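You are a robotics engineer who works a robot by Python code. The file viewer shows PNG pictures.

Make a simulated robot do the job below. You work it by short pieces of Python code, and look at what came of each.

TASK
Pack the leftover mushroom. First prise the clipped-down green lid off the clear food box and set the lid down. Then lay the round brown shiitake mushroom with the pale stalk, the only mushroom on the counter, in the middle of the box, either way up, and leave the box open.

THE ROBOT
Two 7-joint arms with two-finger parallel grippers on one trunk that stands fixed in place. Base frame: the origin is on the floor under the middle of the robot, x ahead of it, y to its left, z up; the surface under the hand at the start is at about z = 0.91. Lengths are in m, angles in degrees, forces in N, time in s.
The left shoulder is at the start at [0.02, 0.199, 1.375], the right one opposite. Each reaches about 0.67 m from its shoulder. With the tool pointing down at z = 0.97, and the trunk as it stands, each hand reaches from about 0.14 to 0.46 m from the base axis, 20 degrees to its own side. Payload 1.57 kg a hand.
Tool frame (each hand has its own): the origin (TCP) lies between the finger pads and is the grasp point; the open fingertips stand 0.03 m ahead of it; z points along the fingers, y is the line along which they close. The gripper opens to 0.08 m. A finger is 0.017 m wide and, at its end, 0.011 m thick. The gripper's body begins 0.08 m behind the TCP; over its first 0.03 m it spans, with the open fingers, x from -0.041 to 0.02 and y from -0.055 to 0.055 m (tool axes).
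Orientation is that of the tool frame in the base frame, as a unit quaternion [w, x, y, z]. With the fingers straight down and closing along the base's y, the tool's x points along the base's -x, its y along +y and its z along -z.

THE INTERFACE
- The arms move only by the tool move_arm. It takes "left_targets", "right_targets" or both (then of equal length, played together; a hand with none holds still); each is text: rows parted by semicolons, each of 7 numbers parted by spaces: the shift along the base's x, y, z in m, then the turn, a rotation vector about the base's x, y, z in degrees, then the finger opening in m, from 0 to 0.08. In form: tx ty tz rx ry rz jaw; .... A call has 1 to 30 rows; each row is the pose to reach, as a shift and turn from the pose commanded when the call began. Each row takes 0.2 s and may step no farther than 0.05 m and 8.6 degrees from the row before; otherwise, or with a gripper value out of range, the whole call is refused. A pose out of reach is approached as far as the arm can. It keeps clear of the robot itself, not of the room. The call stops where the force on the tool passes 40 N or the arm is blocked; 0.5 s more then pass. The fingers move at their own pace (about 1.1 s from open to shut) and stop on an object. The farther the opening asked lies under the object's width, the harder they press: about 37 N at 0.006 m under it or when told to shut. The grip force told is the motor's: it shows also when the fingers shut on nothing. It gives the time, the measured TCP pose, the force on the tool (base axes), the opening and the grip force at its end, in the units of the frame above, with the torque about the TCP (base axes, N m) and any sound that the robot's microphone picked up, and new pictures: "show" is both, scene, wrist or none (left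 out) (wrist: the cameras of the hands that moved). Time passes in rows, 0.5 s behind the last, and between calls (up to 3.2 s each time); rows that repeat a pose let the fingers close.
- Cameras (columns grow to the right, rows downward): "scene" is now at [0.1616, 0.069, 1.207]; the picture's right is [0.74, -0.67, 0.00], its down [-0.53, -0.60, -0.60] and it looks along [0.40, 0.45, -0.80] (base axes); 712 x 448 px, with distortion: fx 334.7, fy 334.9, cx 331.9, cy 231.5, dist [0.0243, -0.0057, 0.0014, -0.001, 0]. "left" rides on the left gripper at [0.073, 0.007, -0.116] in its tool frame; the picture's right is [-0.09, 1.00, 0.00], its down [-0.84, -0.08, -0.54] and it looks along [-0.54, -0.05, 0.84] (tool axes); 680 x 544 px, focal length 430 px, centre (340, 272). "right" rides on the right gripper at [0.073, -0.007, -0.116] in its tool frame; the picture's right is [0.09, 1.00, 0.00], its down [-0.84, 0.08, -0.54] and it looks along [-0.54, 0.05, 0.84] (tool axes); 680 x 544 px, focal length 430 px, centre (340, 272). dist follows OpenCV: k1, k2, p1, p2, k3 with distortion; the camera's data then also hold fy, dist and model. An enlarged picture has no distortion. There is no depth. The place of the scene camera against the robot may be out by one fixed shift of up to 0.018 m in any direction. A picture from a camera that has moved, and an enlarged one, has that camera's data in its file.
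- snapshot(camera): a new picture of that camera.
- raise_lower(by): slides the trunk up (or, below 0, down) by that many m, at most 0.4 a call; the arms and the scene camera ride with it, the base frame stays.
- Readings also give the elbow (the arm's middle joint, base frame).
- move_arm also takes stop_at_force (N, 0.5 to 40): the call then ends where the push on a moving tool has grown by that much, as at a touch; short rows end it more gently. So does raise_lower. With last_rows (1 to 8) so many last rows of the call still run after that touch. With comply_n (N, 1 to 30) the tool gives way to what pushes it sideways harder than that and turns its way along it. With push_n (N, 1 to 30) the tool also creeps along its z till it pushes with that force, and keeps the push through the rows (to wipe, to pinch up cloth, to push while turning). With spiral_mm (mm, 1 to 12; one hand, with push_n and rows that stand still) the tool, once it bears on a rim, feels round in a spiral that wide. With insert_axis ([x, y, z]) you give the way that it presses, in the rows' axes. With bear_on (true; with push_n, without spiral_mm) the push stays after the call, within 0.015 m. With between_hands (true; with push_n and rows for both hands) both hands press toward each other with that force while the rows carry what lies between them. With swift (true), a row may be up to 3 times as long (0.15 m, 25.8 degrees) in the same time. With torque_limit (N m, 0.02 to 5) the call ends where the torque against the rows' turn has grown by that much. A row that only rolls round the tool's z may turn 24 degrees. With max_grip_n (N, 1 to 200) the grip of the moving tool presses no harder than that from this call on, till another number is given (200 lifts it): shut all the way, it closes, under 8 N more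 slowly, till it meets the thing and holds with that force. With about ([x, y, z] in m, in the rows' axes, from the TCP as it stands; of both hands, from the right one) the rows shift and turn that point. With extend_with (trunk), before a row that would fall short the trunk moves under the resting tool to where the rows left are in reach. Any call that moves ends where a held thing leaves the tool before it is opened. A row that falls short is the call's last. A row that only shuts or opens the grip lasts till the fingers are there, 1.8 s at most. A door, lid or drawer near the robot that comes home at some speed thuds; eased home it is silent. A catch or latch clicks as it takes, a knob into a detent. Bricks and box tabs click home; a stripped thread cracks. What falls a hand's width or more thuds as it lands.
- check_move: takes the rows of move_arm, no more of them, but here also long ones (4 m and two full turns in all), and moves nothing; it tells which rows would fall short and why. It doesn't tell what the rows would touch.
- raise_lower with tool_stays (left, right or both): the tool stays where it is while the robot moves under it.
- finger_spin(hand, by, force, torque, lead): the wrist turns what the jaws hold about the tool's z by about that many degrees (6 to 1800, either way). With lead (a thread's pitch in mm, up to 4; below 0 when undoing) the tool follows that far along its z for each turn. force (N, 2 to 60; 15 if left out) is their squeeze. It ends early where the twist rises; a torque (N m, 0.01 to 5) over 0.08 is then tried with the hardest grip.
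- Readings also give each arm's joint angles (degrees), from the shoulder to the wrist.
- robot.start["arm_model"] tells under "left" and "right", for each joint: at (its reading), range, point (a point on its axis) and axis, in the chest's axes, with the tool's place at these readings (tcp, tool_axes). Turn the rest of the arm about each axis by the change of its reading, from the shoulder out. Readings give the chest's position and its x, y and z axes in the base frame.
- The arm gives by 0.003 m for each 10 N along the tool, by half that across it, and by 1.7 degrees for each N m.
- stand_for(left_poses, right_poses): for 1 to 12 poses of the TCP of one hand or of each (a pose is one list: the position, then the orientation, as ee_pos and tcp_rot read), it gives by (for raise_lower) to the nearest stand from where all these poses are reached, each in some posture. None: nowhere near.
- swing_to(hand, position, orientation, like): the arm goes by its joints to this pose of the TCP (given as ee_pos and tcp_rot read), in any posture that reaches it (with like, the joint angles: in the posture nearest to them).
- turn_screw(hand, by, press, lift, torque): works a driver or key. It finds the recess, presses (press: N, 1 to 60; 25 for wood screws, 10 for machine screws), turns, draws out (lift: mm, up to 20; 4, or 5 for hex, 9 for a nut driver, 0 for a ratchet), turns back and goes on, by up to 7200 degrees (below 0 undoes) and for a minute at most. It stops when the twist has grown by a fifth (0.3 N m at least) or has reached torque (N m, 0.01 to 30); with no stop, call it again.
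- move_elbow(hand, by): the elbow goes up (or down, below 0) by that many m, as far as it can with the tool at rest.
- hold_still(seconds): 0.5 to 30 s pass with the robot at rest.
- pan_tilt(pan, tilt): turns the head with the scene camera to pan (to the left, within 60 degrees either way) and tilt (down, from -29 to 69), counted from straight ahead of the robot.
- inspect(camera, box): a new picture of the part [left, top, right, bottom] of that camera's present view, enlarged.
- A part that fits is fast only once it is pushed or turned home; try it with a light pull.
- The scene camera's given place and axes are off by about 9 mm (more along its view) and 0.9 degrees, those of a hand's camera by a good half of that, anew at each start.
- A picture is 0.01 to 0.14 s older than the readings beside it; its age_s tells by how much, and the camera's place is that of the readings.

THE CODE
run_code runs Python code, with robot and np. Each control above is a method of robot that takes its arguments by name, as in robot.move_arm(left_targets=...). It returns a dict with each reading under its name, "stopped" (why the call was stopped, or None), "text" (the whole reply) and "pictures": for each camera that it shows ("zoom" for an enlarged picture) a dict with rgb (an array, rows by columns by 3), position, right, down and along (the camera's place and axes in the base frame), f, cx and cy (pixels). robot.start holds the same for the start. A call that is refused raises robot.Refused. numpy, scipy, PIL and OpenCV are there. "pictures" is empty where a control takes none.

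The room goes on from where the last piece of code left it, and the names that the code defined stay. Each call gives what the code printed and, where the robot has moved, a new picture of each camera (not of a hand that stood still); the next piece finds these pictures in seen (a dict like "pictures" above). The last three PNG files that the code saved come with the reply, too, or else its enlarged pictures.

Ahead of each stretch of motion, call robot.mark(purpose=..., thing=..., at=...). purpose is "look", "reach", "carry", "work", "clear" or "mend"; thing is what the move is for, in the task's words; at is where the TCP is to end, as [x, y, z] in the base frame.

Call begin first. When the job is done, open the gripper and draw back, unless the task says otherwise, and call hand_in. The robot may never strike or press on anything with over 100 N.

Request:
begin()

```text
The code runs in /workdir/runs/start0.
time: 0.0
left_ee_pos: [0.3021, 0.399, 1.243]
left_tcp_rot: [-0.001, 0.0, 1.0, 0.0]
left_ft_force: [0.0, 0.1, -0.7]
left_torque: [0.0, 0.02, 0.01]
left_grip_width: 0.0801
left_finger_force: 0.1
left_joint angles: [67.3, 74.8, -43.1, 93.2, 85.1, -115.2, 14.9]
left_elbow: [0.1024, 0.4239, 1.3605]
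right_ee_pos: [0.3489, 0.0034, 1.2543]
right_tcp_rot: [-0.001, 0.0, 1.0, 0.0]
right_ft_force: [0.5, 0.1, -0.3]
right_torque: [0.02, 0.0, -0.02]
right_grip_width: 0.0799
right_finger_force: 0.1
right_joint angles: [91.9, 3.2, -70.3, 75.5, -93.2, 109.6, -107.9]
right_elbow: [0.2575, -0.1878, 1.3911]
trunk travel left (down, up): [-0.75, 0.49]
chest position: [-0.0002, 0.0006, 1.3739]
chest axes: [[1.0, -0.0002, 0.0], [0.0002, 1.0, 0.0], [0.0, 0.0, 1.0]]
head pan, tilt: [48.2, 53.0]
at 0 s; pictures: scene, right, left
```

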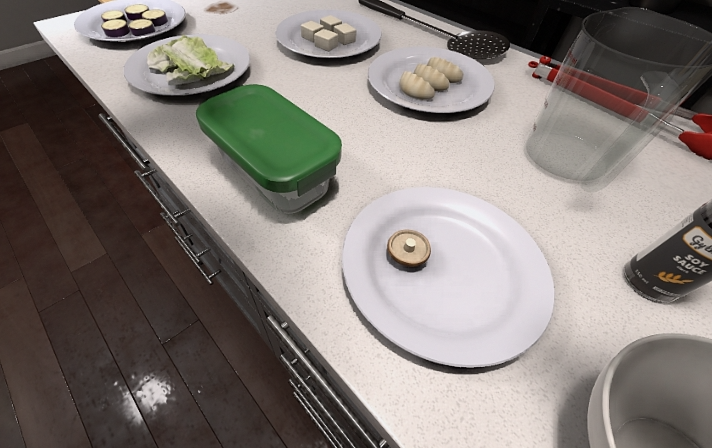

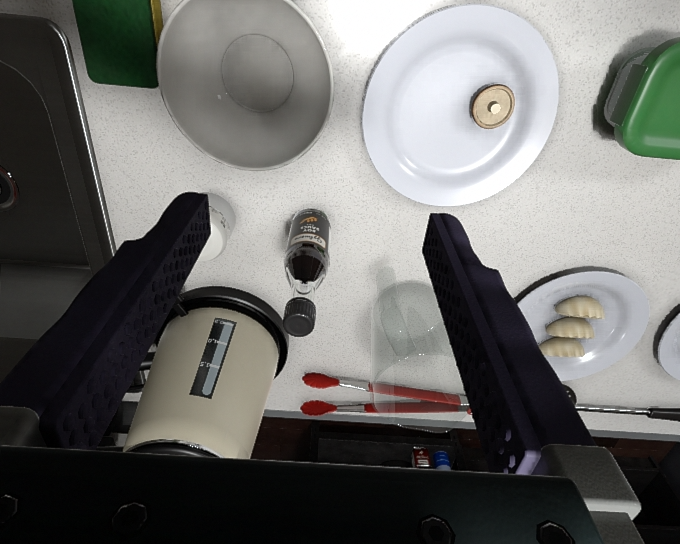

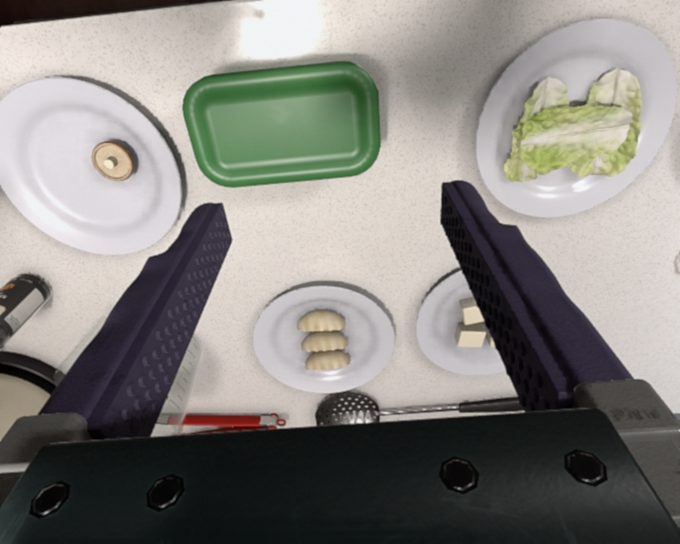

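```python
import cv2
from PIL import Image
print(robot.start.keys())
for k,v in robot.start['pictures'].items():
    print(k,{a:(b if a!='rgb' else b.shape) for a,b in v.items()})
print(robot.start['arm_model'])
z1=robot.inspect(camera='scene',box=[180,70,360,230])
z2=robot.inspect(camera='right',box=[560,20,680,180])
z3=robot.inspect(camera='left',box=[165,35,405,215])
print(z1['text'])
```

```text
dict_keys(['stopped', 'text', 'time', 'left_ee_pos', 'left_tcp_rot', 'left_ft_force', 'left_torque', 'left_grip_width', 'left_finger_force', 'left_joint angles', 'left_elbow', 'right_ee_pos', 'right_tcp_rot', 'right_ft_force', 'right_torque', 'right_grip_width', 'right_finger_force', 'right_joint angles', 'right_elbow', 'trunk travel left (down, up)', 'chest position', 'chest axes', 'head pan, tilt', 'pictures', 'arm_model'])
scene {'position': array([0.1616, 0.069 , 1.207 ]), 'right': array([ 0.7449, -0.6671,  0.    ]), 'down': array([-0.533 , -0.5951, -0.6015]), 'along': array([ 0.4013,  0.4481, -0.7989]), 'f': 334.7, 'cx': 331.9, 'cy': 231.5, 'fy': 334.9, 'dist': array([ 0.0243, -0.0057,  0.0014, -0.001 ,  0.    ]), 'model': 'radial', 'age_s': 0.044, 'rgb': (448, 712, 3)}
right {'position': array([ 0.2755, -0.006 ,  1.3698]), 'right': array([-9.200e-02,  9.958e-01,  1.000e-04]), 'down': array([0.8366, 0.0772, 0.5424]), 'along': array([ 0.54  ,  0.05  , -0.8401]), 'f': 430.4, 'cx': 340.0, 'cy': 272.0, 'age_s': 0.04, 'rgb': (544, 680, 3)}
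left {'position': array([0.2302, 0.4048, 1.3585]), 'right': array([0.0926, 0.9957, 0.0023]), 'down': array([ 0.8368, -0.0791,  0.5418]), 'along': array([ 0.5396, -0.0482, -0.8405]), 'f': 430.4, 'cx': 340.0, 'cy': 272.0, 'age_s': 0.016, 'rgb': (544, 680, 3)}
{'left': {'at': [67.34, 74.77, -43.06, 93.18, 85.07, -115.17, 14.89], 'range': [[-66.0, 170.0], [-23.0, 147.0], [-147.0, 147.0], [2.0, 144.0], [-164.0, 164.0], [-115.0, 115.0], [-172.0, 172.0]], 'point': [[0.02, 0.1378, 0.0], [0.02, 0.1989, 0.0], [0.0374, 0.2682, -0.0073], [0.1013, 0.425, -0.0132], [0.1707, 0.4336, 0.0148], [0.302, 0.3987, 0.0787], [0.302, 0.3987, 0.0237]], 'axis': [[0.0, -1.0, 0.0], [0.3853, 0.0, 0.9228], [-0.2423, -0.9649, 0.1012], [0.3874, -0.1919, -0.9017], [-0.8746, 0.2326, -0.4253], [-0.257, -0.9664, -0.0001], [-0.0001, -0.0001, 1.0]], 'slides': [False, False, False, False, False, False, False], 'tcp': [0.302, 0.3987, -0.1313], 'tool_axes': [[-1.0, 0.0001, -0.0001], [0.0001, 1.0, 0.0001], [0.0001, 0.0001, -1.0]]}, 'right': {'at': [91.88, 3.22, -70.3, 75.53, -93.23, 109.64, -107.91], 'range': [[-66.0, 170.0], [-23.0, 147.0], [-147.0, 147.0], [2.0, 144.0], [-164.0, 164.0], [-115.0, 115.0], [-172.0, 172.0]], 'point': [[0.02, -0.1378, 0.0], [0.02, -0.1989, 0.0], [0.0916, -0.203, 0.0024], [0.2598, -0.1878, 0.0167], [0.3053, -0.132, 0.0391], [0.3488, 0.0025, 0.0895], [0.3488, 0.0025, 0.0345]], 'axis': [[0.0, -1.0, 0.0], [0.0328, 0.0, -0.9995], [0.9979, -0.0562, 0.0328], [-0.0498, -0.3365, 0.9403], [0.2898, 0.8961, 0.3361], [-0.9515, 0.3077, -0.0001], [0.0001, 0.0, -1.0]], 'slides': [False, False, False, False, False, False, False], 'tcp': [0.3488, 0.0025, -0.1205], 'tool_axes': [[-1.0, 0.0002, -0.0001], [0.0002, 1.0, 0.0], [0.0001, 0.0, -1.0]]}}
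2.82 times; it has an f, cx and cy of its own
at 0 s; pictures: 002_zoom.png, 003_zoom.png, 004_zoom.png
```

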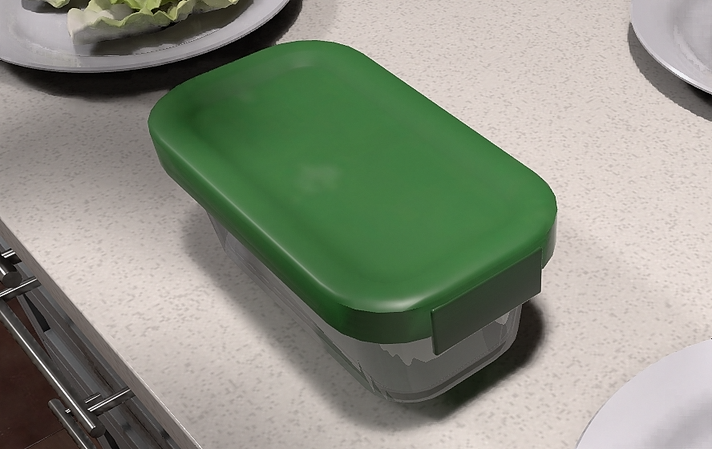

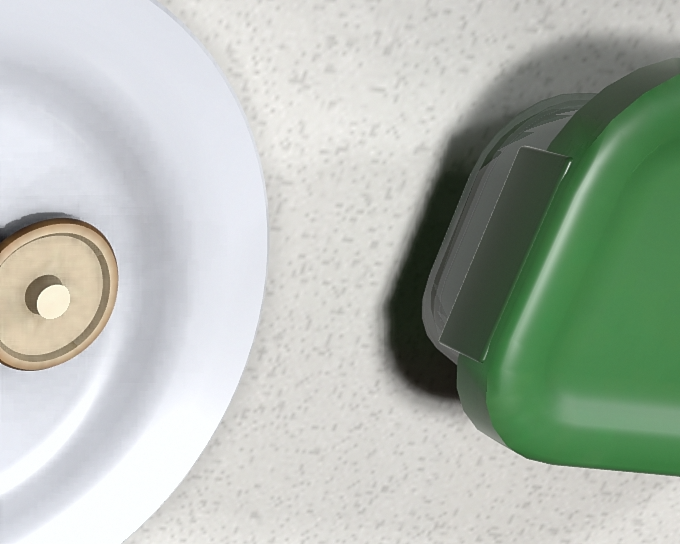

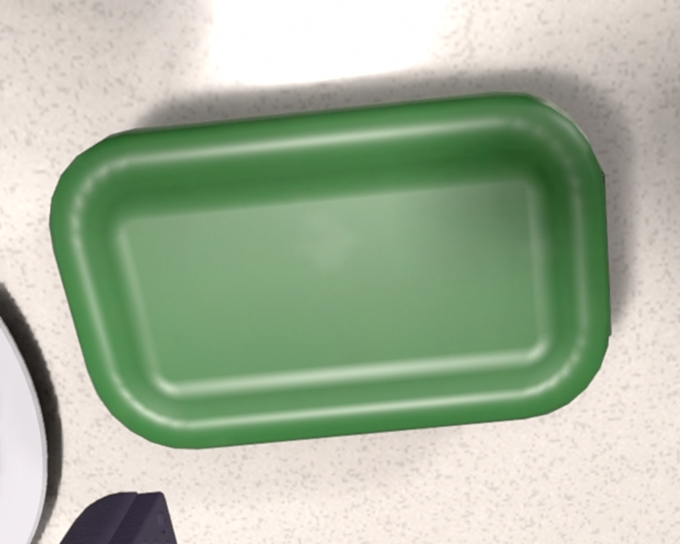

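```python
P0=robot.start['pictures']
Z1=z1['pictures']['zoom'];Z2=z2['pictures']['zoom'];Z3=z3['pictures']['zoom']
def ray(p,u,v):
    if 'dist' in p and p.get('dist') is not None and np.any(p['dist']):
        K=np.array([[p['f'],0,p['cx']],[0,p.get('fy',p['f']),p['cy']],[0,0,1]])
        x,y=cv2.undistortPoints(np.array([[[u,v]]],float),K,np.array(p['dist']))[0,0]
    else:
        x=(u-p['cx'])/p['f'];y=(v-p['cy'])/p.get('fy',p['f'])
    d=p['along']+x*p['right']+y*p['down']
    return np.array(p['position']),d/np.linalg.norm(d)
def onz(p,u,v,z):
    o,d=ray(p,u,v);return o+d*(z-o[2])/d[2]
def tri(*obs):
    A=np.zeros((3,3));b=np.zeros(3);R=[]
    for p,u,v in obs:
        o,d=ray(p,u,v);M=np.eye(3)-np.outer(d,d);A+=M;b+=M@o;R.append((o,M))
    x=np.linalg.solve(A,b)
    return x,[round(float(np.linalg.norm(M@(x-o))),4) for o,M in R]
def proj(p,X):
    d=np.array(X)-p['position'];z=d@p['along']
    x=d@p['right']/z;y=d@p['down']/z
    if p.get('dist') is not None and np.any(p['dist']):
        k1,k2,p1,p2,k3=p['dist'];r2=x*x+y*y;s=1+k1*r2+k2*r2*r2
        x,y=x*s+2*p1*x*y+p2*(r2+2*x*x),y*s+p1*(r2+2*y*y)+2*p2*x*y
    return np.array([p['cx']+p['f']*x,p['cy']+p.get('fy',p['f'])*y])
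np.set_printoptions(precision=4,suppress=True)
print({a:b for a,b in Z1.items() if a!='rgb'})
print('tab top near',tri((Z1,432,311),(Z2,571,158)))
print('tab top far',tri((Z1,543,247),(Z2,484,361)))
print('tab bot near',tri((Z1,436,354),(Z2,521,146)))
print('tab bot far',tri((Z1,541,291),(Z2,440,343)))
print('stalk',tri((P0['scene'],410.5,243),(Z2,53,302),(P0['left'],109,164)))
print('stalk',tri((Z2,53,302),(P0['left'],109,164)))
z4=robot.inspect(camera='scene',box=[265,140,355,220])
z5=robot.inspect(camera='left',box=[330,60,410,180])
z6=robot.inspect(camera='scene',box=[370,215,450,280])
```

```text
{'position': array([0.1616, 0.069 , 1.207 ]), 'right': array([ 0.7449, -0.6671,  0.    ]), 'down': array([-0.533 , -0.5951, -0.6015]), 'along': array([ 0.4013,  0.4481, -0.7989]), 'f': 943.2, 'cx': 529.0, 'cy': 453.2, 'age_s': 0.044}
tab top near (array([0.3014, 0.27  , 0.9629]), [0.0065, 0.0065])
tab top far (array([0.352 , 0.2675, 0.9658]), [0.0055, 0.0055])
tab bot near (array([0.3016, 0.2711, 0.9391]), [0.0065, 0.0065])
tab bot far (array([0.3532, 0.2694, 0.9409]), [0.0057, 0.0057])
stalk (array([0.3538, 0.1579, 0.9272]), [0.0041, 0.0033, 0.0013])
stalk (array([0.3551, 0.1556, 0.9255]), [0.0009, 0.0009])
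at 0 s; pictures: 005_zoom.png, 006_zoom.png, 007_zoom.png
```

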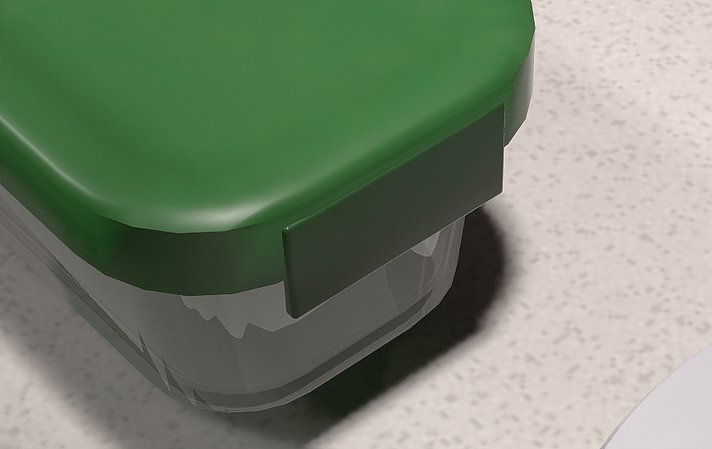

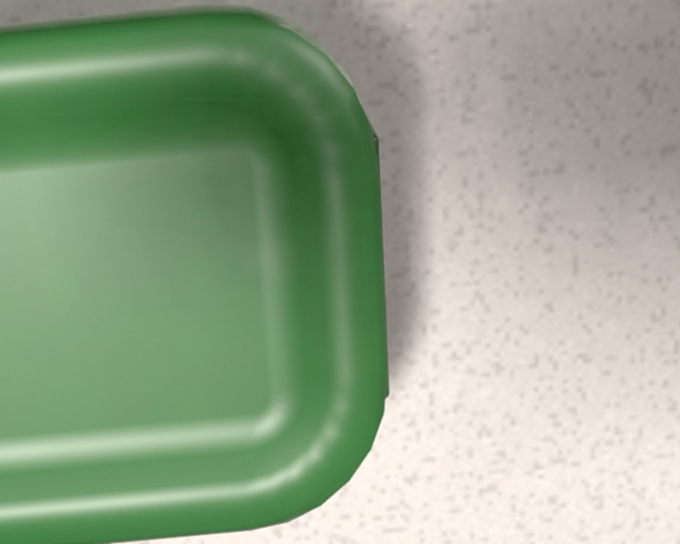

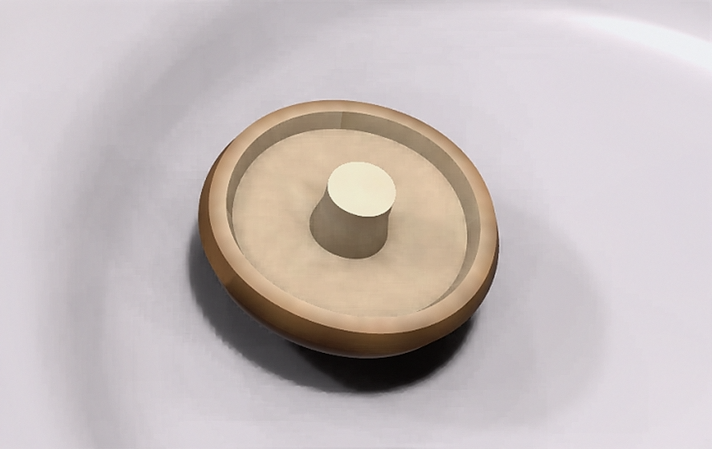

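```python
def projN(p,X):
    d=X-p['position'];z=d@p['along']
    x=d@p['right']/z;y=d@p['down']/z
    if p.get('dist') is not None and np.any(p['dist']):
        k1,k2,p1,p2,k3=p['dist'];r2=x*x+y*y;s=1+k1*r2+k2*r2*r2
        x,y=x*s+2*p1*x*y+p2*(r2+2*x*x),y*s+p1*(r2+2*y*y)+2*p2*x*y
    u=p['cx']+p['f']*x;v=p['cy']+p.get('fy',p['f'])*y
    u=np.where(z>0,u,-1e4)
    return np.stack([u,v],-1)
def ortho(p,z,xr=(0.2,0.7),yr=(-0.1,0.8),res=0.001,grid=0.05):
    xs=np.arange(xr[1],xr[0],-res);ys=np.arange(yr[1],yr[0],-res)
    X,Y=np.meshgrid(xs,ys,indexing='ij')
    uv=projN(p,np.stack([X,Y,np.full_like(X,z)],-1)).astype(np.float32)
    im=cv2.remap(np.ascontiguousarray(p['rgb']),uv[...,0],uv[...,1],cv2.INTER_LINEAR)
    if grid:
        for x in np.arange(np.ceil(xr[0]/grid)*grid,xr[1],grid):
            r=int(round((xr[1]-x)/res));cv2.line(im,(0,r),(im.shape[1],r),(255,0,0),1);cv2.putText(im,'%.2f'%x,(2,r-2),0,0.4,(0,0,255),1)
        for y in np.arange(np.ceil(yr[0]/grid)*grid,yr[1],grid):
            c=int(round((yr[1]-y)/res));cv2.line(im,(c,0),(c,im.shape[0]),(255,0,0),1);cv2.putText(im,'%.2f'%y,(c+2,12),0,0.4,(0,0,255),1)
    return im
for k in P0: Image.fromarray(ortho(P0[k],0.905)).save(f'o_{k}.png')
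```

```text
at 0 s; pictures: o_scene.png, o_right.png, o_left.png
```

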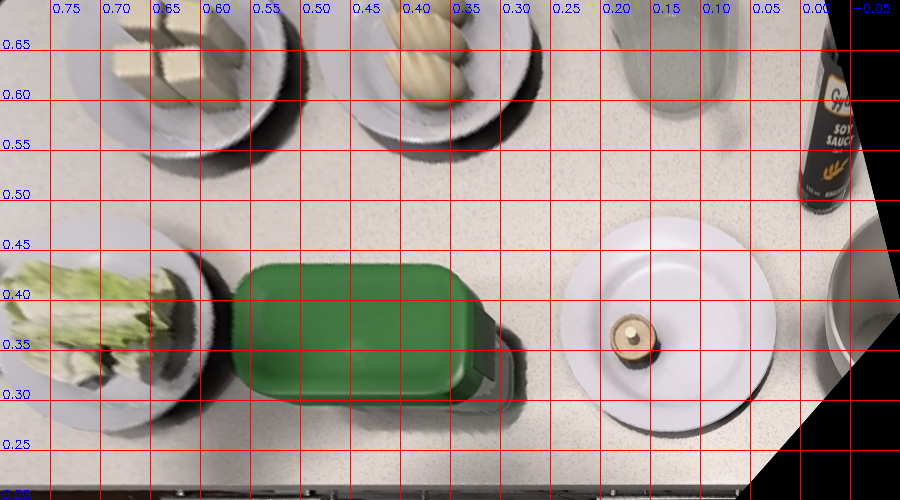

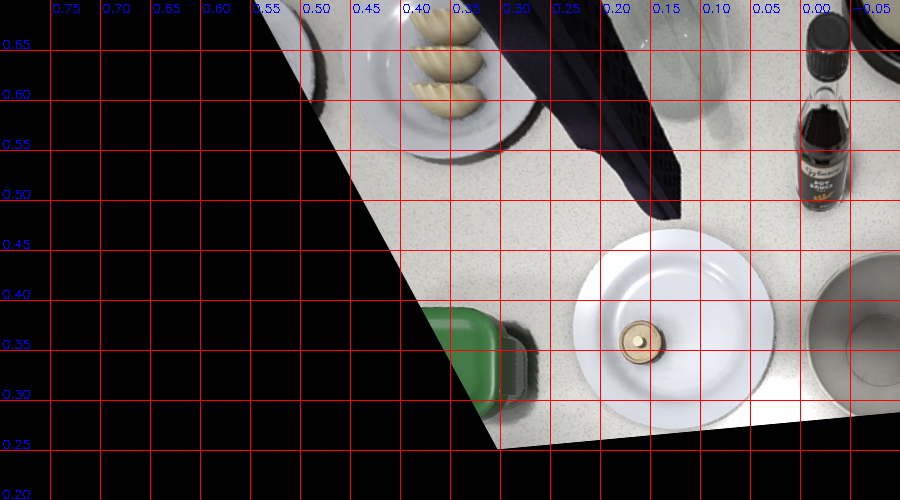

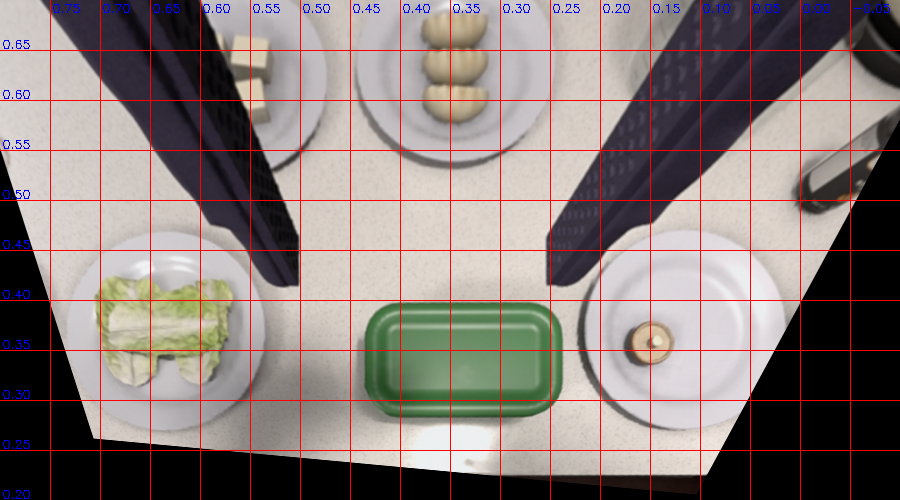

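```python
def zoom_at(cam,p,X,half=45):
    u,v=proj(p,X);H,W=p['rgb'].shape[:2]
    hw=half*W/H
    l=int(np.clip(u-hw,0,W-2*hw));t=int(np.clip(v-half,0,H-2*half))
    return robot.inspect(camera=cam,box=[l,t,int(l+2*hw),int(t+2*half)])['pictures']['zoom']
def hp(im):
    g=cv2.cvtColor(im,cv2.COLOR_RGB2GRAY).astype(np.float32)
    return cv2.GaussianBlur(g,(0,0),2.0)-cv2.GaussianBlur(g,(0,0),10)
pts=[(0.45,0.27),(0.50,0.30),(0.45,0.35),(0.50,0.40),(0.42,0.26),(0.52,0.25),(0.28,0.23),(0.29,0.02),(0.25,0.20),(0.25,0.12),(0.24,0.3),(0.48,0.45),(0.53,0.47),(0.25,0.5),(0.47,0.04),(0.25,0.6)]
obs=[]
res=0.00025
for (x,y) in pts:
    X=np.array([x,y,0.905]);ims={}
    for c in P0:
        u,v=proj(P0[c],X);H,W=P0[c]['rgb'].shape[:2]
        if 8<u<W-8 and 8<v<H-8: ims[c]=zoom_at(c,P0[c],X)
    ref='left' if 'left' in ims else 'right'
    if ref not in ims: continue
    h=0.012;s=0.04
    T=hp(ortho(ims[ref],0.905,(x-h,x+h),(y-h,y+h),res,0))
    o={ref:X};txt=''
    for c in ims:
        if c==ref: continue
        S=hp(ortho(ims[c],0.905,(x-s,x+s),(y-s,y+s),res,0))
        r=cv2.matchTemplate(S,T,cv2.TM_CCOEFF_NORMED);_,m,_,loc=cv2.minMaxLoc(r)
        Xc=np.array([x+s-loc[1]*res-h,y+s-loc[0]*res-h,0.905])
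        txt+=f' {c} {m:.2f} {(Xc-X)[:2]}'
        if m>0.55:o[c]=Xc
    print((x,y),ref,txt)
    if len(o)>1:obs.append(o)
Image.fromarray(np.zeros((8,8,3),np.uint8)).save('n.png')
```

```text
(0.45, 0.27) left  scene 0.85 [0.0017 0.008 ] right 0.97 [ 0.0032 -0.0033]
(0.5, 0.3) left  scene 0.86 [0.004 0.009] right 0.98 [ 0.0038 -0.0033]
(0.45, 0.35) left  scene 0.82 [0.0022 0.0125] right 0.98 [ 0.0032 -0.0023]
(0.5, 0.4) left  scene 0.83 [0.0048 0.0147] right 0.97 [ 0.004  -0.0018]
(0.42, 0.26) left  scene 0.38 [-0.      0.0075] right 0.38 [ 0.0025 -0.0033]
(0.52, 0.25) left  scene 0.88 [0.0045 0.006 ] right 0.97 [ 0.004 -0.004]
(0.28, 0.23) left  scene 0.83 [-0.007   0.0073] right 0.97 [ 0.0012 -0.003 ]
(0.29, 0.02) right  scene 0.46 [-0.0275  0.01  ]
(0.25, 0.2) left  scene 0.81 [-0.0088  0.006 ]
(0.25, 0.12) left  scene 0.81 [-0.009   0.0013]
(0.24, 0.3) left  scene 0.49 [-0.009  0.012]
(0.48, 0.45) left  scene 0.85 [0.004 0.018]
(0.53, 0.47) left  scene 0.83 [0.0065 0.0185]
(0.25, 0.5) left  scene 0.80 [-0.0273 -0.022 ]
(0.47, 0.04) left  scene 0.88 [ 0.0013 -0.0042] right 0.98 [ 0.003  -0.0055]
at 0 s; pictures: n.png
```

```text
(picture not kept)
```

```python
from scipy.optimize import least_squares
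from scipy.spatial.transform import Rotation as Rot
obs=[o for o in obs if not ('scene' in o and abs(o['scene'][1]-0.478)<0.002)]
def corr(p,e):
    R=np.stack([p['right'],p['down'],p['along']],1)
    q=dict(p);q['position']=p['position']+R@e[:3]
    R2=R@Rot.from_rotvec(e[3:6]).as_matrix()
    q['right'],q['down'],q['along']=R2.T
    return q
# tracks: list of (on_counter, [(cam,pic,u,v)..], name)
tracks=[]
for o in obs: tracks.append((True,[(c,P0[c],*proj(P0[c],X)) for c,X in o.items()],None))
Z4=z4['pictures']['zoom'];Z5=z5['pictures']['zoom'];Z6=z6['pictures']['zoom']
tracks+=[(False,[('scene',Z4,287,230),('right',Z2,571,158)],'tab_tn'),
(False,[('scene',Z4,503,104),('right',Z2,484,361)],'tab_tf'),
(False,[('scene',Z4,293,318),('right',Z2,521,146)],'tab_bn'),
(False,[('scene',Z4,503,192),('right',Z2,440,343)],'tab_bf'),
(False,[('scene',Z6,362,189),('right',Z2,53,302),('left',P0['left'],109,164)],'stalk')]
cams=['scene','left','right']
sig={'scene':np.array([.005,.005,.008,.009,.009,.009]),'left':np.array([.003,.003,.004,.005,.005,.005]),'right':np.array([.003,.003,.004,.005,.005,.005])}
def BA(tracks,extra=None):
    X0=[tri(*[(p,u,v) for c,p,u,v in t[1]])[0] for t in tracks]
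    def f(x):
        E={c:x[6*i:6*i+6] for i,c in enumerate(cams)};zc=x[18];r=[]
        for c in cams:r+=list(E[c]/sig[c])
        r.append((zc-0.91)/0.004)
        for i,t in enumerate(tracks):
            X=x[19+3*i:22+3*i]
            if t[0]:r.append((X[2]-zc)/0.0001)
            for c,p,u,v in t[1]:
                r+=list((proj(corr(p,E[c]),X)-[u,v])/p['f']*400/0.4)
        if extra:r+=list(extra(E,zc))
        return np.array(r)
    s=least_squares(f,np.r_[np.zeros(18),0.905,np.concatenate(X0)],x_scale=0.001)
    x=s.x;C=np.linalg.inv(s.jac.T@s.jac);sd=np.sqrt(np.diag(C))
    E={c:x[6*i:6*i+6] for i,c in enumerate(cams)}
    print('cost',s.cost,'n',len(s.fun),'zc',x[18],sd[18])
    for c in cams:print(c,E[c][:3],np.degrees(E[c][3:]))
    out={}
    for i,t in enumerate(tracks):
        if t[2]:print(t[2],x[19+3*i:22+3*i],sd[19+3*i:22+3*i]);out[t[2]]=x[19+3*i:22+3*i]
    return E,x[18],out
E,zc,pt=BA(tracks)
Image.fromarray(ortho(corr(Z3,E['left']),0.963,(0.26,0.40),(0.24,0.46),0.00025,0.01)).save('a.png')
Image.fromarray(ortho(corr(Z1,E['scene']),0.963,(0.26,0.40),(0.24,0.46),0.00025,0.01)).save('b.png')
Image.fromarray(ortho(corr(Z1,E['scene']),zc,(0.26,0.40),(0.24,0.46),0.00025,0.01)).save('c.png')
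```

```text
cost 6.933208227304836 n 110 zc 0.9089328369802462 0.0031639504473947064
scene [0.0066 0.0021 0.0134] [ 0.165   0.3425 -0.3391]
left [-0.0008  0.001  -0.0046] [-0.0971 -0.1371  0.0479]
right [ 0.0021 -0.0011 -0.001 ] [0.0768 0.1128 0.0108]
tab_tn [0.3001 0.2594 0.9725] [0.0025 0.0025 0.0031]
tab_tf [0.3495 0.2602 0.9714] [0.0026 0.0025 0.003 ]
tab_bn [0.3    0.2599 0.9504] [0.0025 0.0025 0.0032]
tab_bf [0.35   0.2602 0.9498] [0.0026 0.0025 0.0032]
stalk [0.352  0.1556 0.9339] [0.0026 0.0022 0.003 ]
at 0 s; pictures: a.png, b.png, c.png
```

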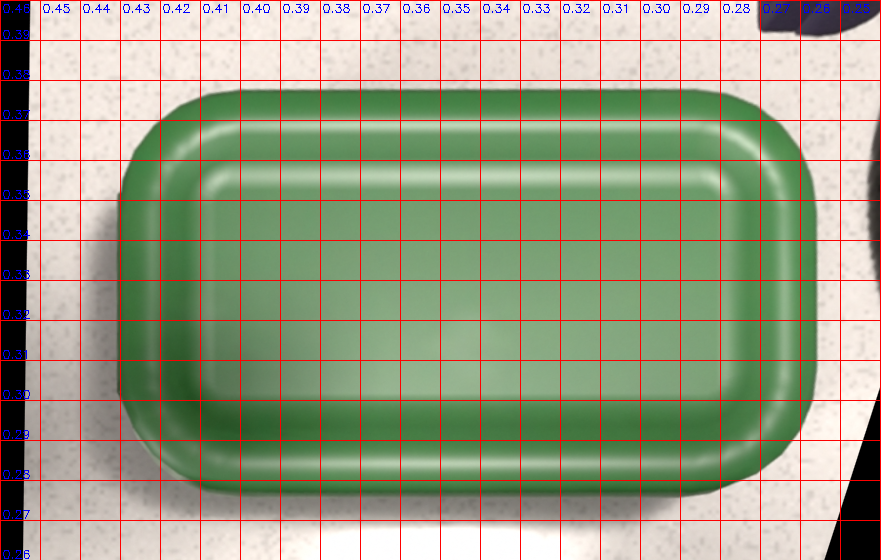

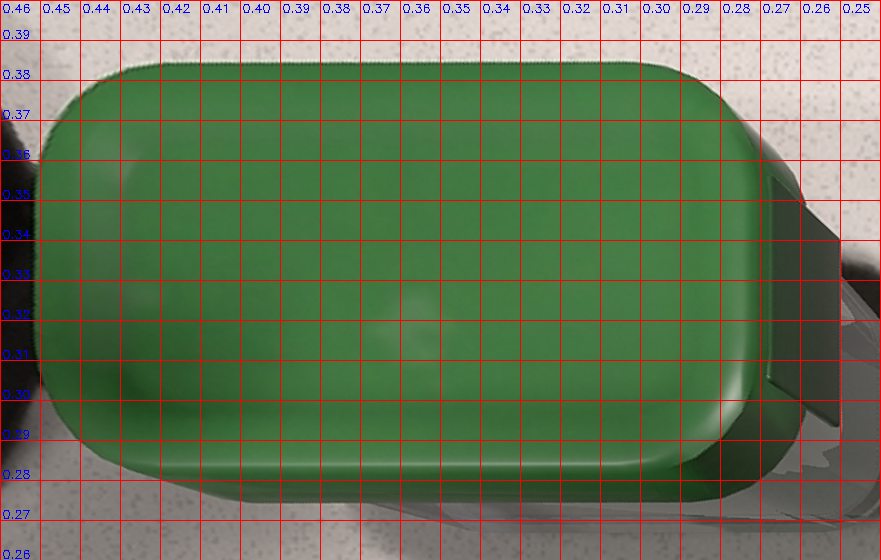

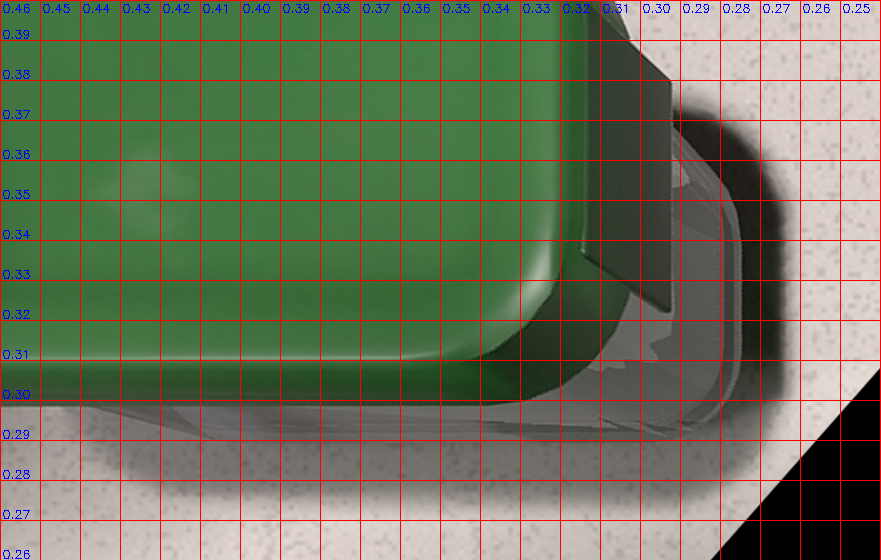

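```python
def gam(im,g=0.55): return (255*(im/255.)**g).astype(np.uint8)
a=robot.inspect(camera='scene',box=[275,170,325,215])['pictures']['zoom']
Image.fromarray(cv2.resize(gam(a['rgb']),None,fx=1.5,fy=1.5,interpolation=cv2.INTER_CUBIC)).save('a.png')
b=robot.inspect(camera='right',box=[590,45,670,135])['pictures']['zoom']
Image.fromarray(cv2.resize(gam(b['rgb']),None,fx=1.5,fy=1.5,interpolation=cv2.INTER_CUBIC)).save('b.png')
c=robot.inspect(camera='right',box=[400,200,525,300])['pictures']['zoom']
d=robot.inspect(camera='right',box=[110,180,235,280])['pictures']['zoom']
Image.fromarray(gam(np.hstack([d['rgb'],c['rgb']]),0.45)).save('c.png')
FR1,FR2=d,c
```

```text
at 0 s; pictures: a.png, b.png, c.png
```

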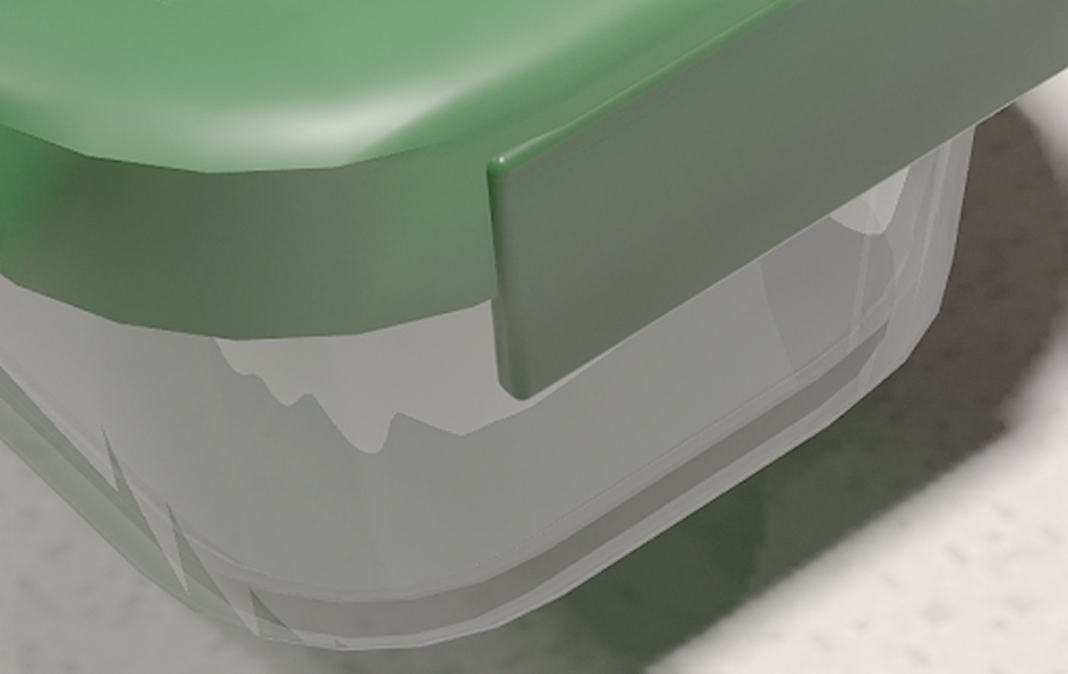

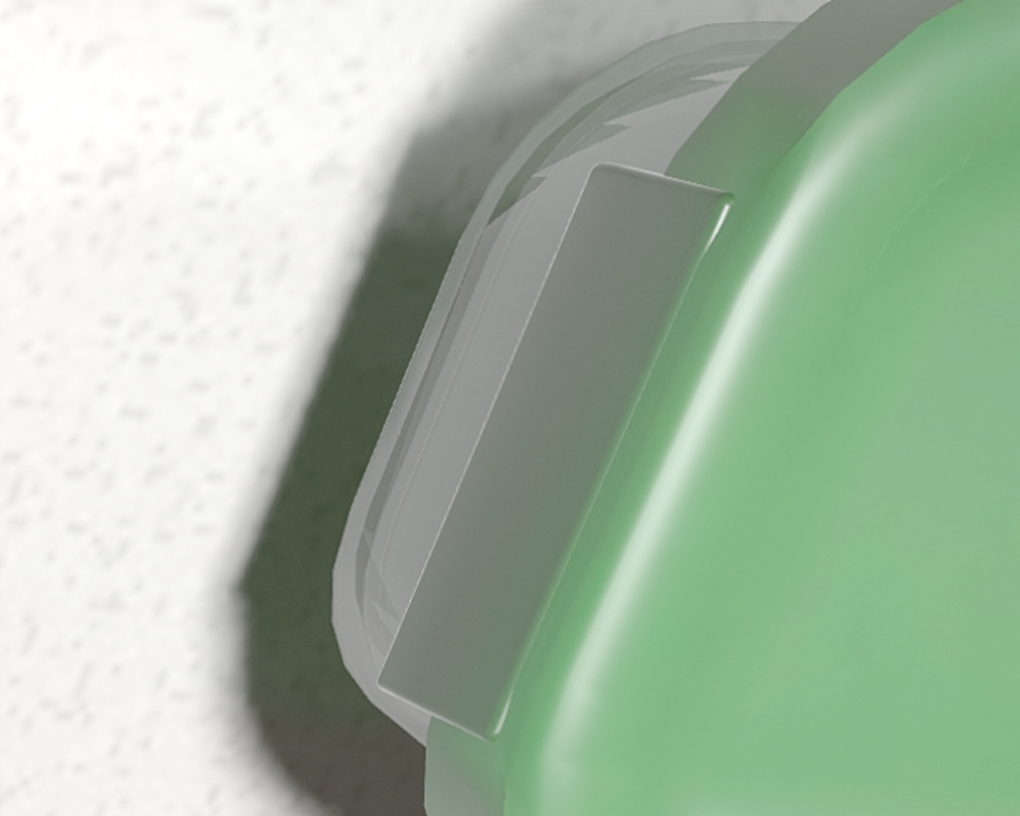

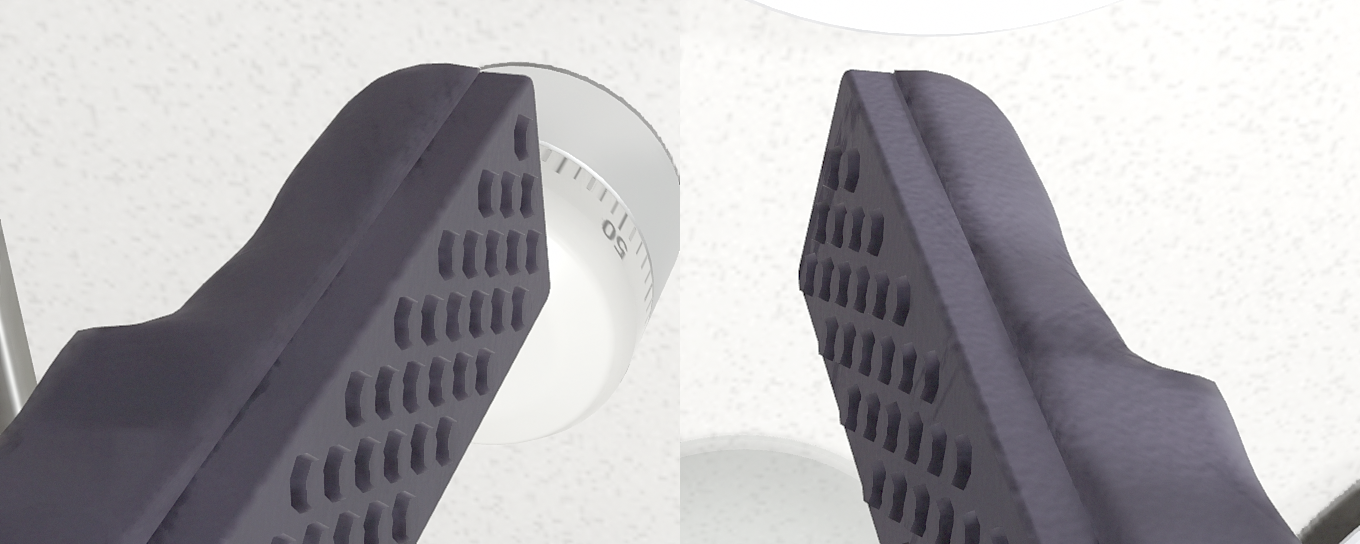

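```python
def q2R(q): return Rot.from_quat([q[1],q[2],q[3],q[0]])
def R2q(R): x,y,z,w=R.as_quat();return [float(w),float(x),float(y),float(z)]
def toolR(az,th,cam='low'):
    a=np.radians(az);t=np.radians(th);h=np.array([np.cos(a),np.sin(a),0]);up=np.array([0,0,1.])
    z=h*np.sin(t)-up*np.cos(t);x=-(h*np.cos(t)+up*np.sin(t))
    if cam!='low':x=-x
    return Rot.from_matrix(np.stack([x,np.cross(z,x),z],1))
S=robot.start
# pad corners in the tool frame
Rr=q2R(S['right_tcp_rot']);pr=np.array(S['right_ee_pos'])
for p,u,v,yy in [(FR1,532,75,-.04),(FR1,550,287,-.04),(FR2,845-680,69,.04),(FR2,798-680,273,.04)]:
    for pp in (p,corr(p,E['right'])):
        o,d=ray(pp,u,v);o=Rr.inv().apply(o-pr);d=Rr.inv().apply(d)
        print(o+d*(0.03-o[2])/d[2],end=' ')
    print()
AM=S['arm_model']
def fk(hand,q):
    m=AM[hand];R=Rot.identity();t=np.zeros(3);P=[]
    for i in range(7):
        p=R.apply(m['point'][i])+t;a=R.apply(m['axis'][i]);P.append(p)
        r=Rot.from_rotvec(a/np.linalg.norm(a)*np.radians(q[i]-m['at'][i]))
        R=r*R;t=r.apply(t-p)+p
    return R.apply(m['tcp'])+t,R*Rot.from_matrix(np.array(m['tool_axes']).T),P
def ik(hand,pos,R,cz,q0):
    lo,hi=np.array(AM[hand]['range']).T;q0=np.clip(q0,lo+.01,hi-.01)
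    def f(q):
        p,r,_=fk(hand,q);return np.r_[(p+[0,0,cz]-pos)*1000,np.degrees((r*R.inv()).as_rotvec())*3,(q-q0)*0.01]
    s=least_squares(f,q0,bounds=(lo,hi));return np.round(s.x,0),round(float(np.linalg.norm(s.fun[:6])),1)
def pose(p,R):return [float(v) for v in p]+R2q(R)
for th in (10,15,20,25):
    R=toolR(-90,th);p=np.array([0.325,0.425,0.947])-R.apply([-0.0085,0,0.03])
    print('L',th,p,ik('left',p,R,1.19,S['left_joint angles']),robot.stand_for(left_poses=[pose(p,R)])['text'])
for cam in ('low','up'):
  for th in (25,30,35,45,55):
    R=toolR(90,th,cam);p=np.array([0.325,0.265,0.949])-R.apply([-0.0085 if cam=='low' else 0.0085,0,0.03])
    print('R',cam,th,p,ik('right',p,R,1.19,S['right_joint angles']),robot.stand_for(right_poses=[pose(p,R)])['text'])
```

```text
[ 0.0088 -0.0512  0.03  ] [ 0.0107 -0.049   0.03  ] 
[-0.007  -0.0512  0.03  ] [-0.0052 -0.0489  0.03  ] 
[0.0089 0.0301 0.03  ] [0.0107 0.0324 0.03  ] 
[-0.0072  0.03    0.03  ] [-0.0053  0.0324  0.03  ] 
L 10 [0.325  0.4386 0.9751] (array([  59.,   71.,  -47.,   68.,   86., -100.,  -97.]), 0.0) by: -0.2
L 15 [0.325  0.441  0.9738] (array([  59.,   69.,  -45.,   59.,   87., -102., -102.]), 0.0) by: -0.2
L 20 [0.325  0.4432 0.9723] (array([  62.,   66.,  -44.,   49.,   88., -104., -109.]), 0.0) by: -0.2
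L 25 [0.325  0.4454 0.9706] (array([  67.,   61.,  -45.,   35.,   86., -107., -117.]), 0.0) by: None
R low 25 [0.325  0.2446 0.9726] (array([  93.,  -23., -104.,   64.,  -91.,   48., -172.]), 41.1) by: None
R low 30 [0.325  0.2426 0.9707] (array([  94.,  -21., -107.,   67.,  -90.,   42., -172.]), 35.9) by: None
R low 35 [0.325  0.2408 0.9687] (array([  94.,  -18., -109.,   70.,  -90.,   35., -172.]), 31.5) by: None
R low 45 [0.325  0.2378 0.9642] (array([  93.,  -14., -115.,   74.,  -90.,   20., -172.]), 24.4) by: -0.2
R low 55 [0.325  0.2356 0.9592] (array([  92.,  -12., -122.,   76.,  -90.,    3., -172.]), 19.3) by: -0.2
R up 25 [0.325  0.2446 0.9726] (array([ 83., -23., -90.,  52., -91.,  59., -16.]), 22.9) by: None
R up 30 [0.325  0.2426 0.9707] (array([ 82., -23., -90.,  50., -88.,  56., -20.]), 12.0) by: None
R up 35 [0.325  0.2408 0.9687] (array([ 81., -23., -90.,  48., -86.,  54., -24.]), 1.7) by: None
R up 45 [0.325  0.2378 0.9642] (array([  59.,  -18.,  -62.,   59., -116.,   61.,  -29.]), 0.0) by: -0.2
R up 55 [0.325  0.2356 0.9592] (array([  50.,  -14.,  -58.,   64., -115.,   55.,  -37.]), 0.0) by: -0.3
at 0 s; pictures: scene
```

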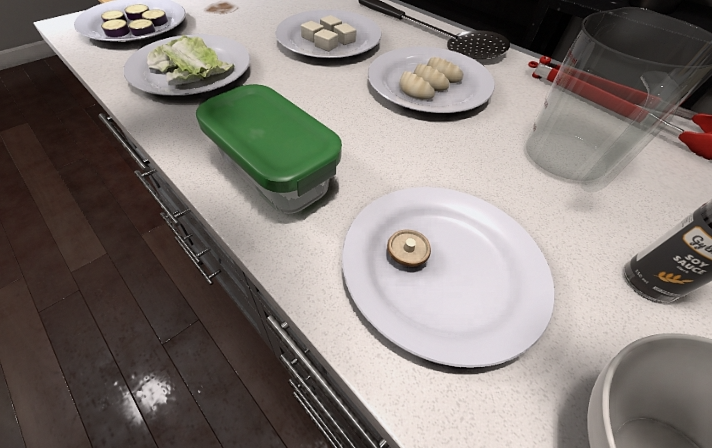

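```python
FL1=robot.inspect(camera='left',box=[150,185,275,285])['pictures']['zoom']
FL2=robot.inspect(camera='left',box=[400,165,525,265])['pictures']['zoom']
Image.fromarray(gam(np.hstack([FL1['rgb'],FL2['rgb']]),0.45)).save('c.png')
print(FL1['position'],FR1['position'],FL1['along'],FR1['along'])
s=robot.snapshot(camera='left');print(s.keys(),s['text'])
```

```text
[0.2302 0.4048 1.3585] [ 0.2755 -0.006   1.3698] [ 0.5396 -0.0482 -0.8405] [ 0.54    0.05   -0.8401]
dict_keys(['stopped', 'text', 'taken', 'pictures']) taken
at 0 s; pictures: c.png
```

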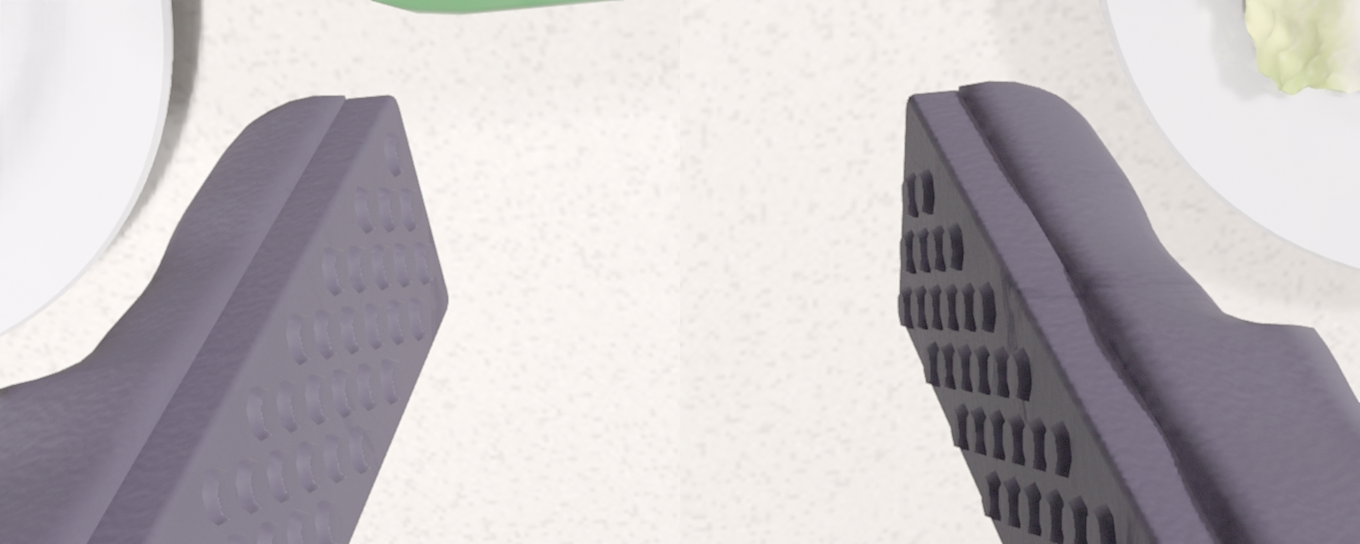

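```python
MN={}
for h,sg in (('left',1),('right',-1)):
    R=q2R(S[h+'_tcp_rot']);p=P0[h]
    print(h,R.inv().apply(p['position']-S[h+'_ee_pos']),R.inv().apply(p['right']),R.inv().apply(p['along']))
    al=np.array([-0.5412,-0.0492*sg,0.8394]);al/=np.linalg.norm(al);ri=np.array([-0.0922*sg,0.9957,0]);ri-=al*(ri@al);ri/=np.linalg.norm(ri)
    MN[h]=dict(position=np.array([0.073,0.007*sg,-0.116]),right=ri,down=np.cross(al,ri),along=al)
def onhand(p,h,pos=np.zeros(3),R=Rot.identity()):
    q=dict(p);q['position']=np.array(pos)+R.apply(MN[h]['position'])
    for k in ('right','down','along'):q[k]=R.apply(MN[h][k])
    return q
tips={'right':[(FR1,532,75,1,-1),(FR1,550,287,-1,-1),(FR2,165,69,1,1),(FR2,118,273,-1,1)],
'left':[(FL1,395,95,1,-1),(FL1,449,302,-1,-1),(FL2,228,93,1,1),(FL2,219,298,-1,1)]}
for h in tips:
    for p,u,v,sx,sy in tips[h]:print(h,onz(onhand(p,h),u,v,0.03))
def extra(E,zc):
    r=[]
    for h in tips:
        Q=np.array([onz(corr(onhand(p,h),E[h]),u,v,0.03) for p,u,v,_,_ in tips[h]])
        r+=[Q[:,0].mean()/0.0005,Q[:,1].mean()/0.0003,(Q[2:,1].mean()-Q[:2,1].mean()-0.0805)/0.0007,(Q[2:,0].mean()-Q[:2,0].mean())/0.0002]
    return r
for h in ('left','right'):sig[h]=np.array([.005,.005,.006,.008,.008,.008])
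sig['scene']=np.array([.008,.008,.012,.014,.014,.014])
def st(p,c,s=S): return p if c=='scene' else onhand(p,c,s[c+'_ee_pos'],q2R(s[c+'_tcp_rot']))
tracks0=[(a,[(c,st(p,c),u,v) for c,p,u,v in b],n) for a,b,n in tracks]
E,zc,pt=BA(tracks0,extra)
print(extra(E,zc))
ZL=corr(st(Z5,'left'),E['left'])
print(onz(ZL,378,137,pt['tab_tn'][2]),onz(ZL,389,395,pt['tab_tn'][2]))
```

```text
left [ 0.0721  0.0058 -0.1154] [-0.0926  0.9957 -0.0025] [-0.5413 -0.0482  0.8394]
right [ 0.0736 -0.0094 -0.1154] [0.092  0.9958 0.0001] [-0.5417  0.05    0.839 ]
right [ 0.008  -0.0491  0.03  ]
right [-0.0079 -0.0491  0.03  ]
right [0.0081 0.0325 0.03  ]
right [-0.0081  0.0324  0.03  ]
left [ 0.013  -0.0415  0.03  ]
left [-0.0029 -0.0415  0.03  ]
left [0.0135 0.0381 0.03  ]
left [-0.0014  0.038   0.03  ]
cost 10.032312127619514 n 118 zc 0.9103353336529646 0.0020490328374459317
scene [ 0.0043 -0.0041  0.0195] [ 0.1888  0.5536 -0.1655]
left [0.0025 0.0046 0.0007] [-0.0839 -0.1321  0.4227]
right [0.0083 0.0005 0.0025] [ 0.0549 -0.0828  0.0983]
tab_tn [0.3041 0.2651 0.9732] [0.0013 0.0012 0.0022]
tab_tf [0.3531 0.2658 0.9721] [0.0014 0.0012 0.0021]
tab_bn [0.304  0.2656 0.9514] [0.0014 0.0012 0.0023]
tab_bf [0.3536 0.2657 0.9508] [0.0015 0.0012 0.0022]
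stalk [0.3552 0.162  0.9351] [0.0015 0.0008 0.0019]
[np.float64(0.1269102830886784), np.float64(-0.12701035854167236), np.float64(0.033853565941000766), np.float64(-1.1110601390356203), np.float64(0.04104297754380787), np.float64(-0.01529626301354642), np.float64(0.14749201901878561), np.float64(1.7490814809368107)]
[0.3051 0.4345 0.9732] [0.3534 0.4342 0.9732]
at 0 s; pictures: none, as the robot has not moved
```

```python
ST=dict(robot.start)
def upd(r):
    global ST
    ST.update({k:v for k,v in r.items() if k not in('pictures',)});return r
def cur(h): return np.array(ST[h+'_ee_pos']),q2R(ST[h+'_tcp_rot'])
def fmt(rows): return '; '.join(' '.join('%.5f'%v for v in r) for r in rows)
def ease(n): t=np.arange(1,n+1)/n;return 0.5-0.5*np.cos(np.pi*t)
JAW={'left':0.08,'right':0.08}
def rows_to(h,p,R,jaw,n):
    p0,R0=cur(h);rv=np.degrees((R*R0.inv()).as_rotvec())
    return [[*(s*(np.array(p)-p0)),*(s*rv),jaw] for s in ease(n)]
def show(r):
    print('stopped:',r['stopped'])
    print(r['text'])
RL=toolR(-90,20);RR=toolR(90,55,'up')
gL=np.array([0.329,0.4295,0.947])-RL.apply([-0.0085,0,0.03])
gR=np.array([0.329,0.2735,0.951])-RR.apply([0.0085,0,0.03])
preL=gL-RL.apply([0,0,0.028])+[0,0.003,0];preR=gR-RR.apply([0,0,0.028])
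print(gL,gR,preL,preR)
DZ=0.21
rl=rows_to('left',preL+[0,0,DZ],RL,0.068,22);rr=rows_to('right',preR+[0,0,DZ],RR,0.068,22)
print(robot.check_move(left_targets=fmt(rl),right_targets=fmt(rr))['text'])
# bowl rim
PR=corr(st(P0['right'],'right'),E['right']);PS=corr(P0['scene'],E['scene'])
for z in (0.97,0.99,1.01):print(z,onz(PR,334,80,z),onz(PR,255,170,z),onz(PS,620,356,z),onz(PS,600,380,z))
```

```text
[0.329  0.4477 0.9723] [0.329  0.2441 0.9612] [0.329  0.4603 0.9986] [0.329  0.2211 0.9773]
every row is in reach
0.97 [0.3385 0.0049 0.97  ] [ 0.4245 -0.0638  0.97  ] [0.3626 0.0016 0.97  ] [0.3376 0.0041 0.97  ]
0.99 [0.3354 0.0049 0.99  ] [ 0.4171 -0.0604  0.99  ] [0.3458 0.0083 0.99  ] [0.3231 0.0106 0.99  ]
1.01 [0.3323 0.0049 1.01  ] [ 0.4097 -0.0569  1.01  ] [0.329  0.0151 1.01  ] [0.3085 0.0172 1.01  ]
at 0 s; pictures: scene
```

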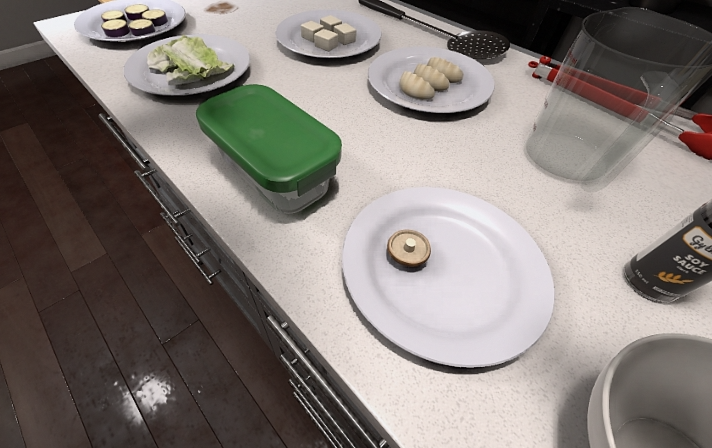

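```python
robot.mark(purpose='reach',thing='clip tabs of the green lid',at=[float(v) for v in preL])
r=upd(robot.move_arm(left_targets=fmt(rl),right_targets=fmt(rr)));show(r)
S1=dict(ST)
```

```text
stopped: None
time: 4.8
left_ee_pos: [0.3296, 0.4614, 1.2095]
left_tcp_rot: [0.123, 0.697, 0.696, -0.124]
left_ft_force: [-0.6, -0.2, -0.5]
left_torque: [0.02, -0.02, -0.01]
left_grip_width: 0.0677
left_finger_force: 0.0
left_joint angles: [81.3, 59.8, -49.9, 32.1, 77.8, -113.0, -117.2]
left_elbow: [0.1578, 0.3945, 1.3696]
right_ee_pos: [0.328, 0.2207, 1.1862]
right_tcp_rot: [-0.325, 0.626, 0.629, 0.328]
right_ft_force: [0.2, -0.6, 0.1]
right_torque: [-0.01, -0.03, -0.01]
right_grip_width: 0.0679
right_finger_force: 0.2
right_joint angles: [66.1, -4.6, -74.0, 73.4, -98.7, 47.1, -24.2]
right_elbow: [0.2402, -0.1527, 1.2857]
left joints allow a turn about the tool's z of: [50.0, -290.0]
right joints allow a turn about the tool's z of: [200.0, -140.0]
trunk travel left (down, up): [-0.75, 0.49]
chest position: [-0.0002, 0.0006, 1.3739]
chest axes: [[1.0, 0.0, 0.0001], [0.0, 1.0, -0.0001], [-0.0001, 0.0001, 1.0]]
head pan, tilt: [48.2, 53.0]
at 5 s; pictures: scene, right, left
```

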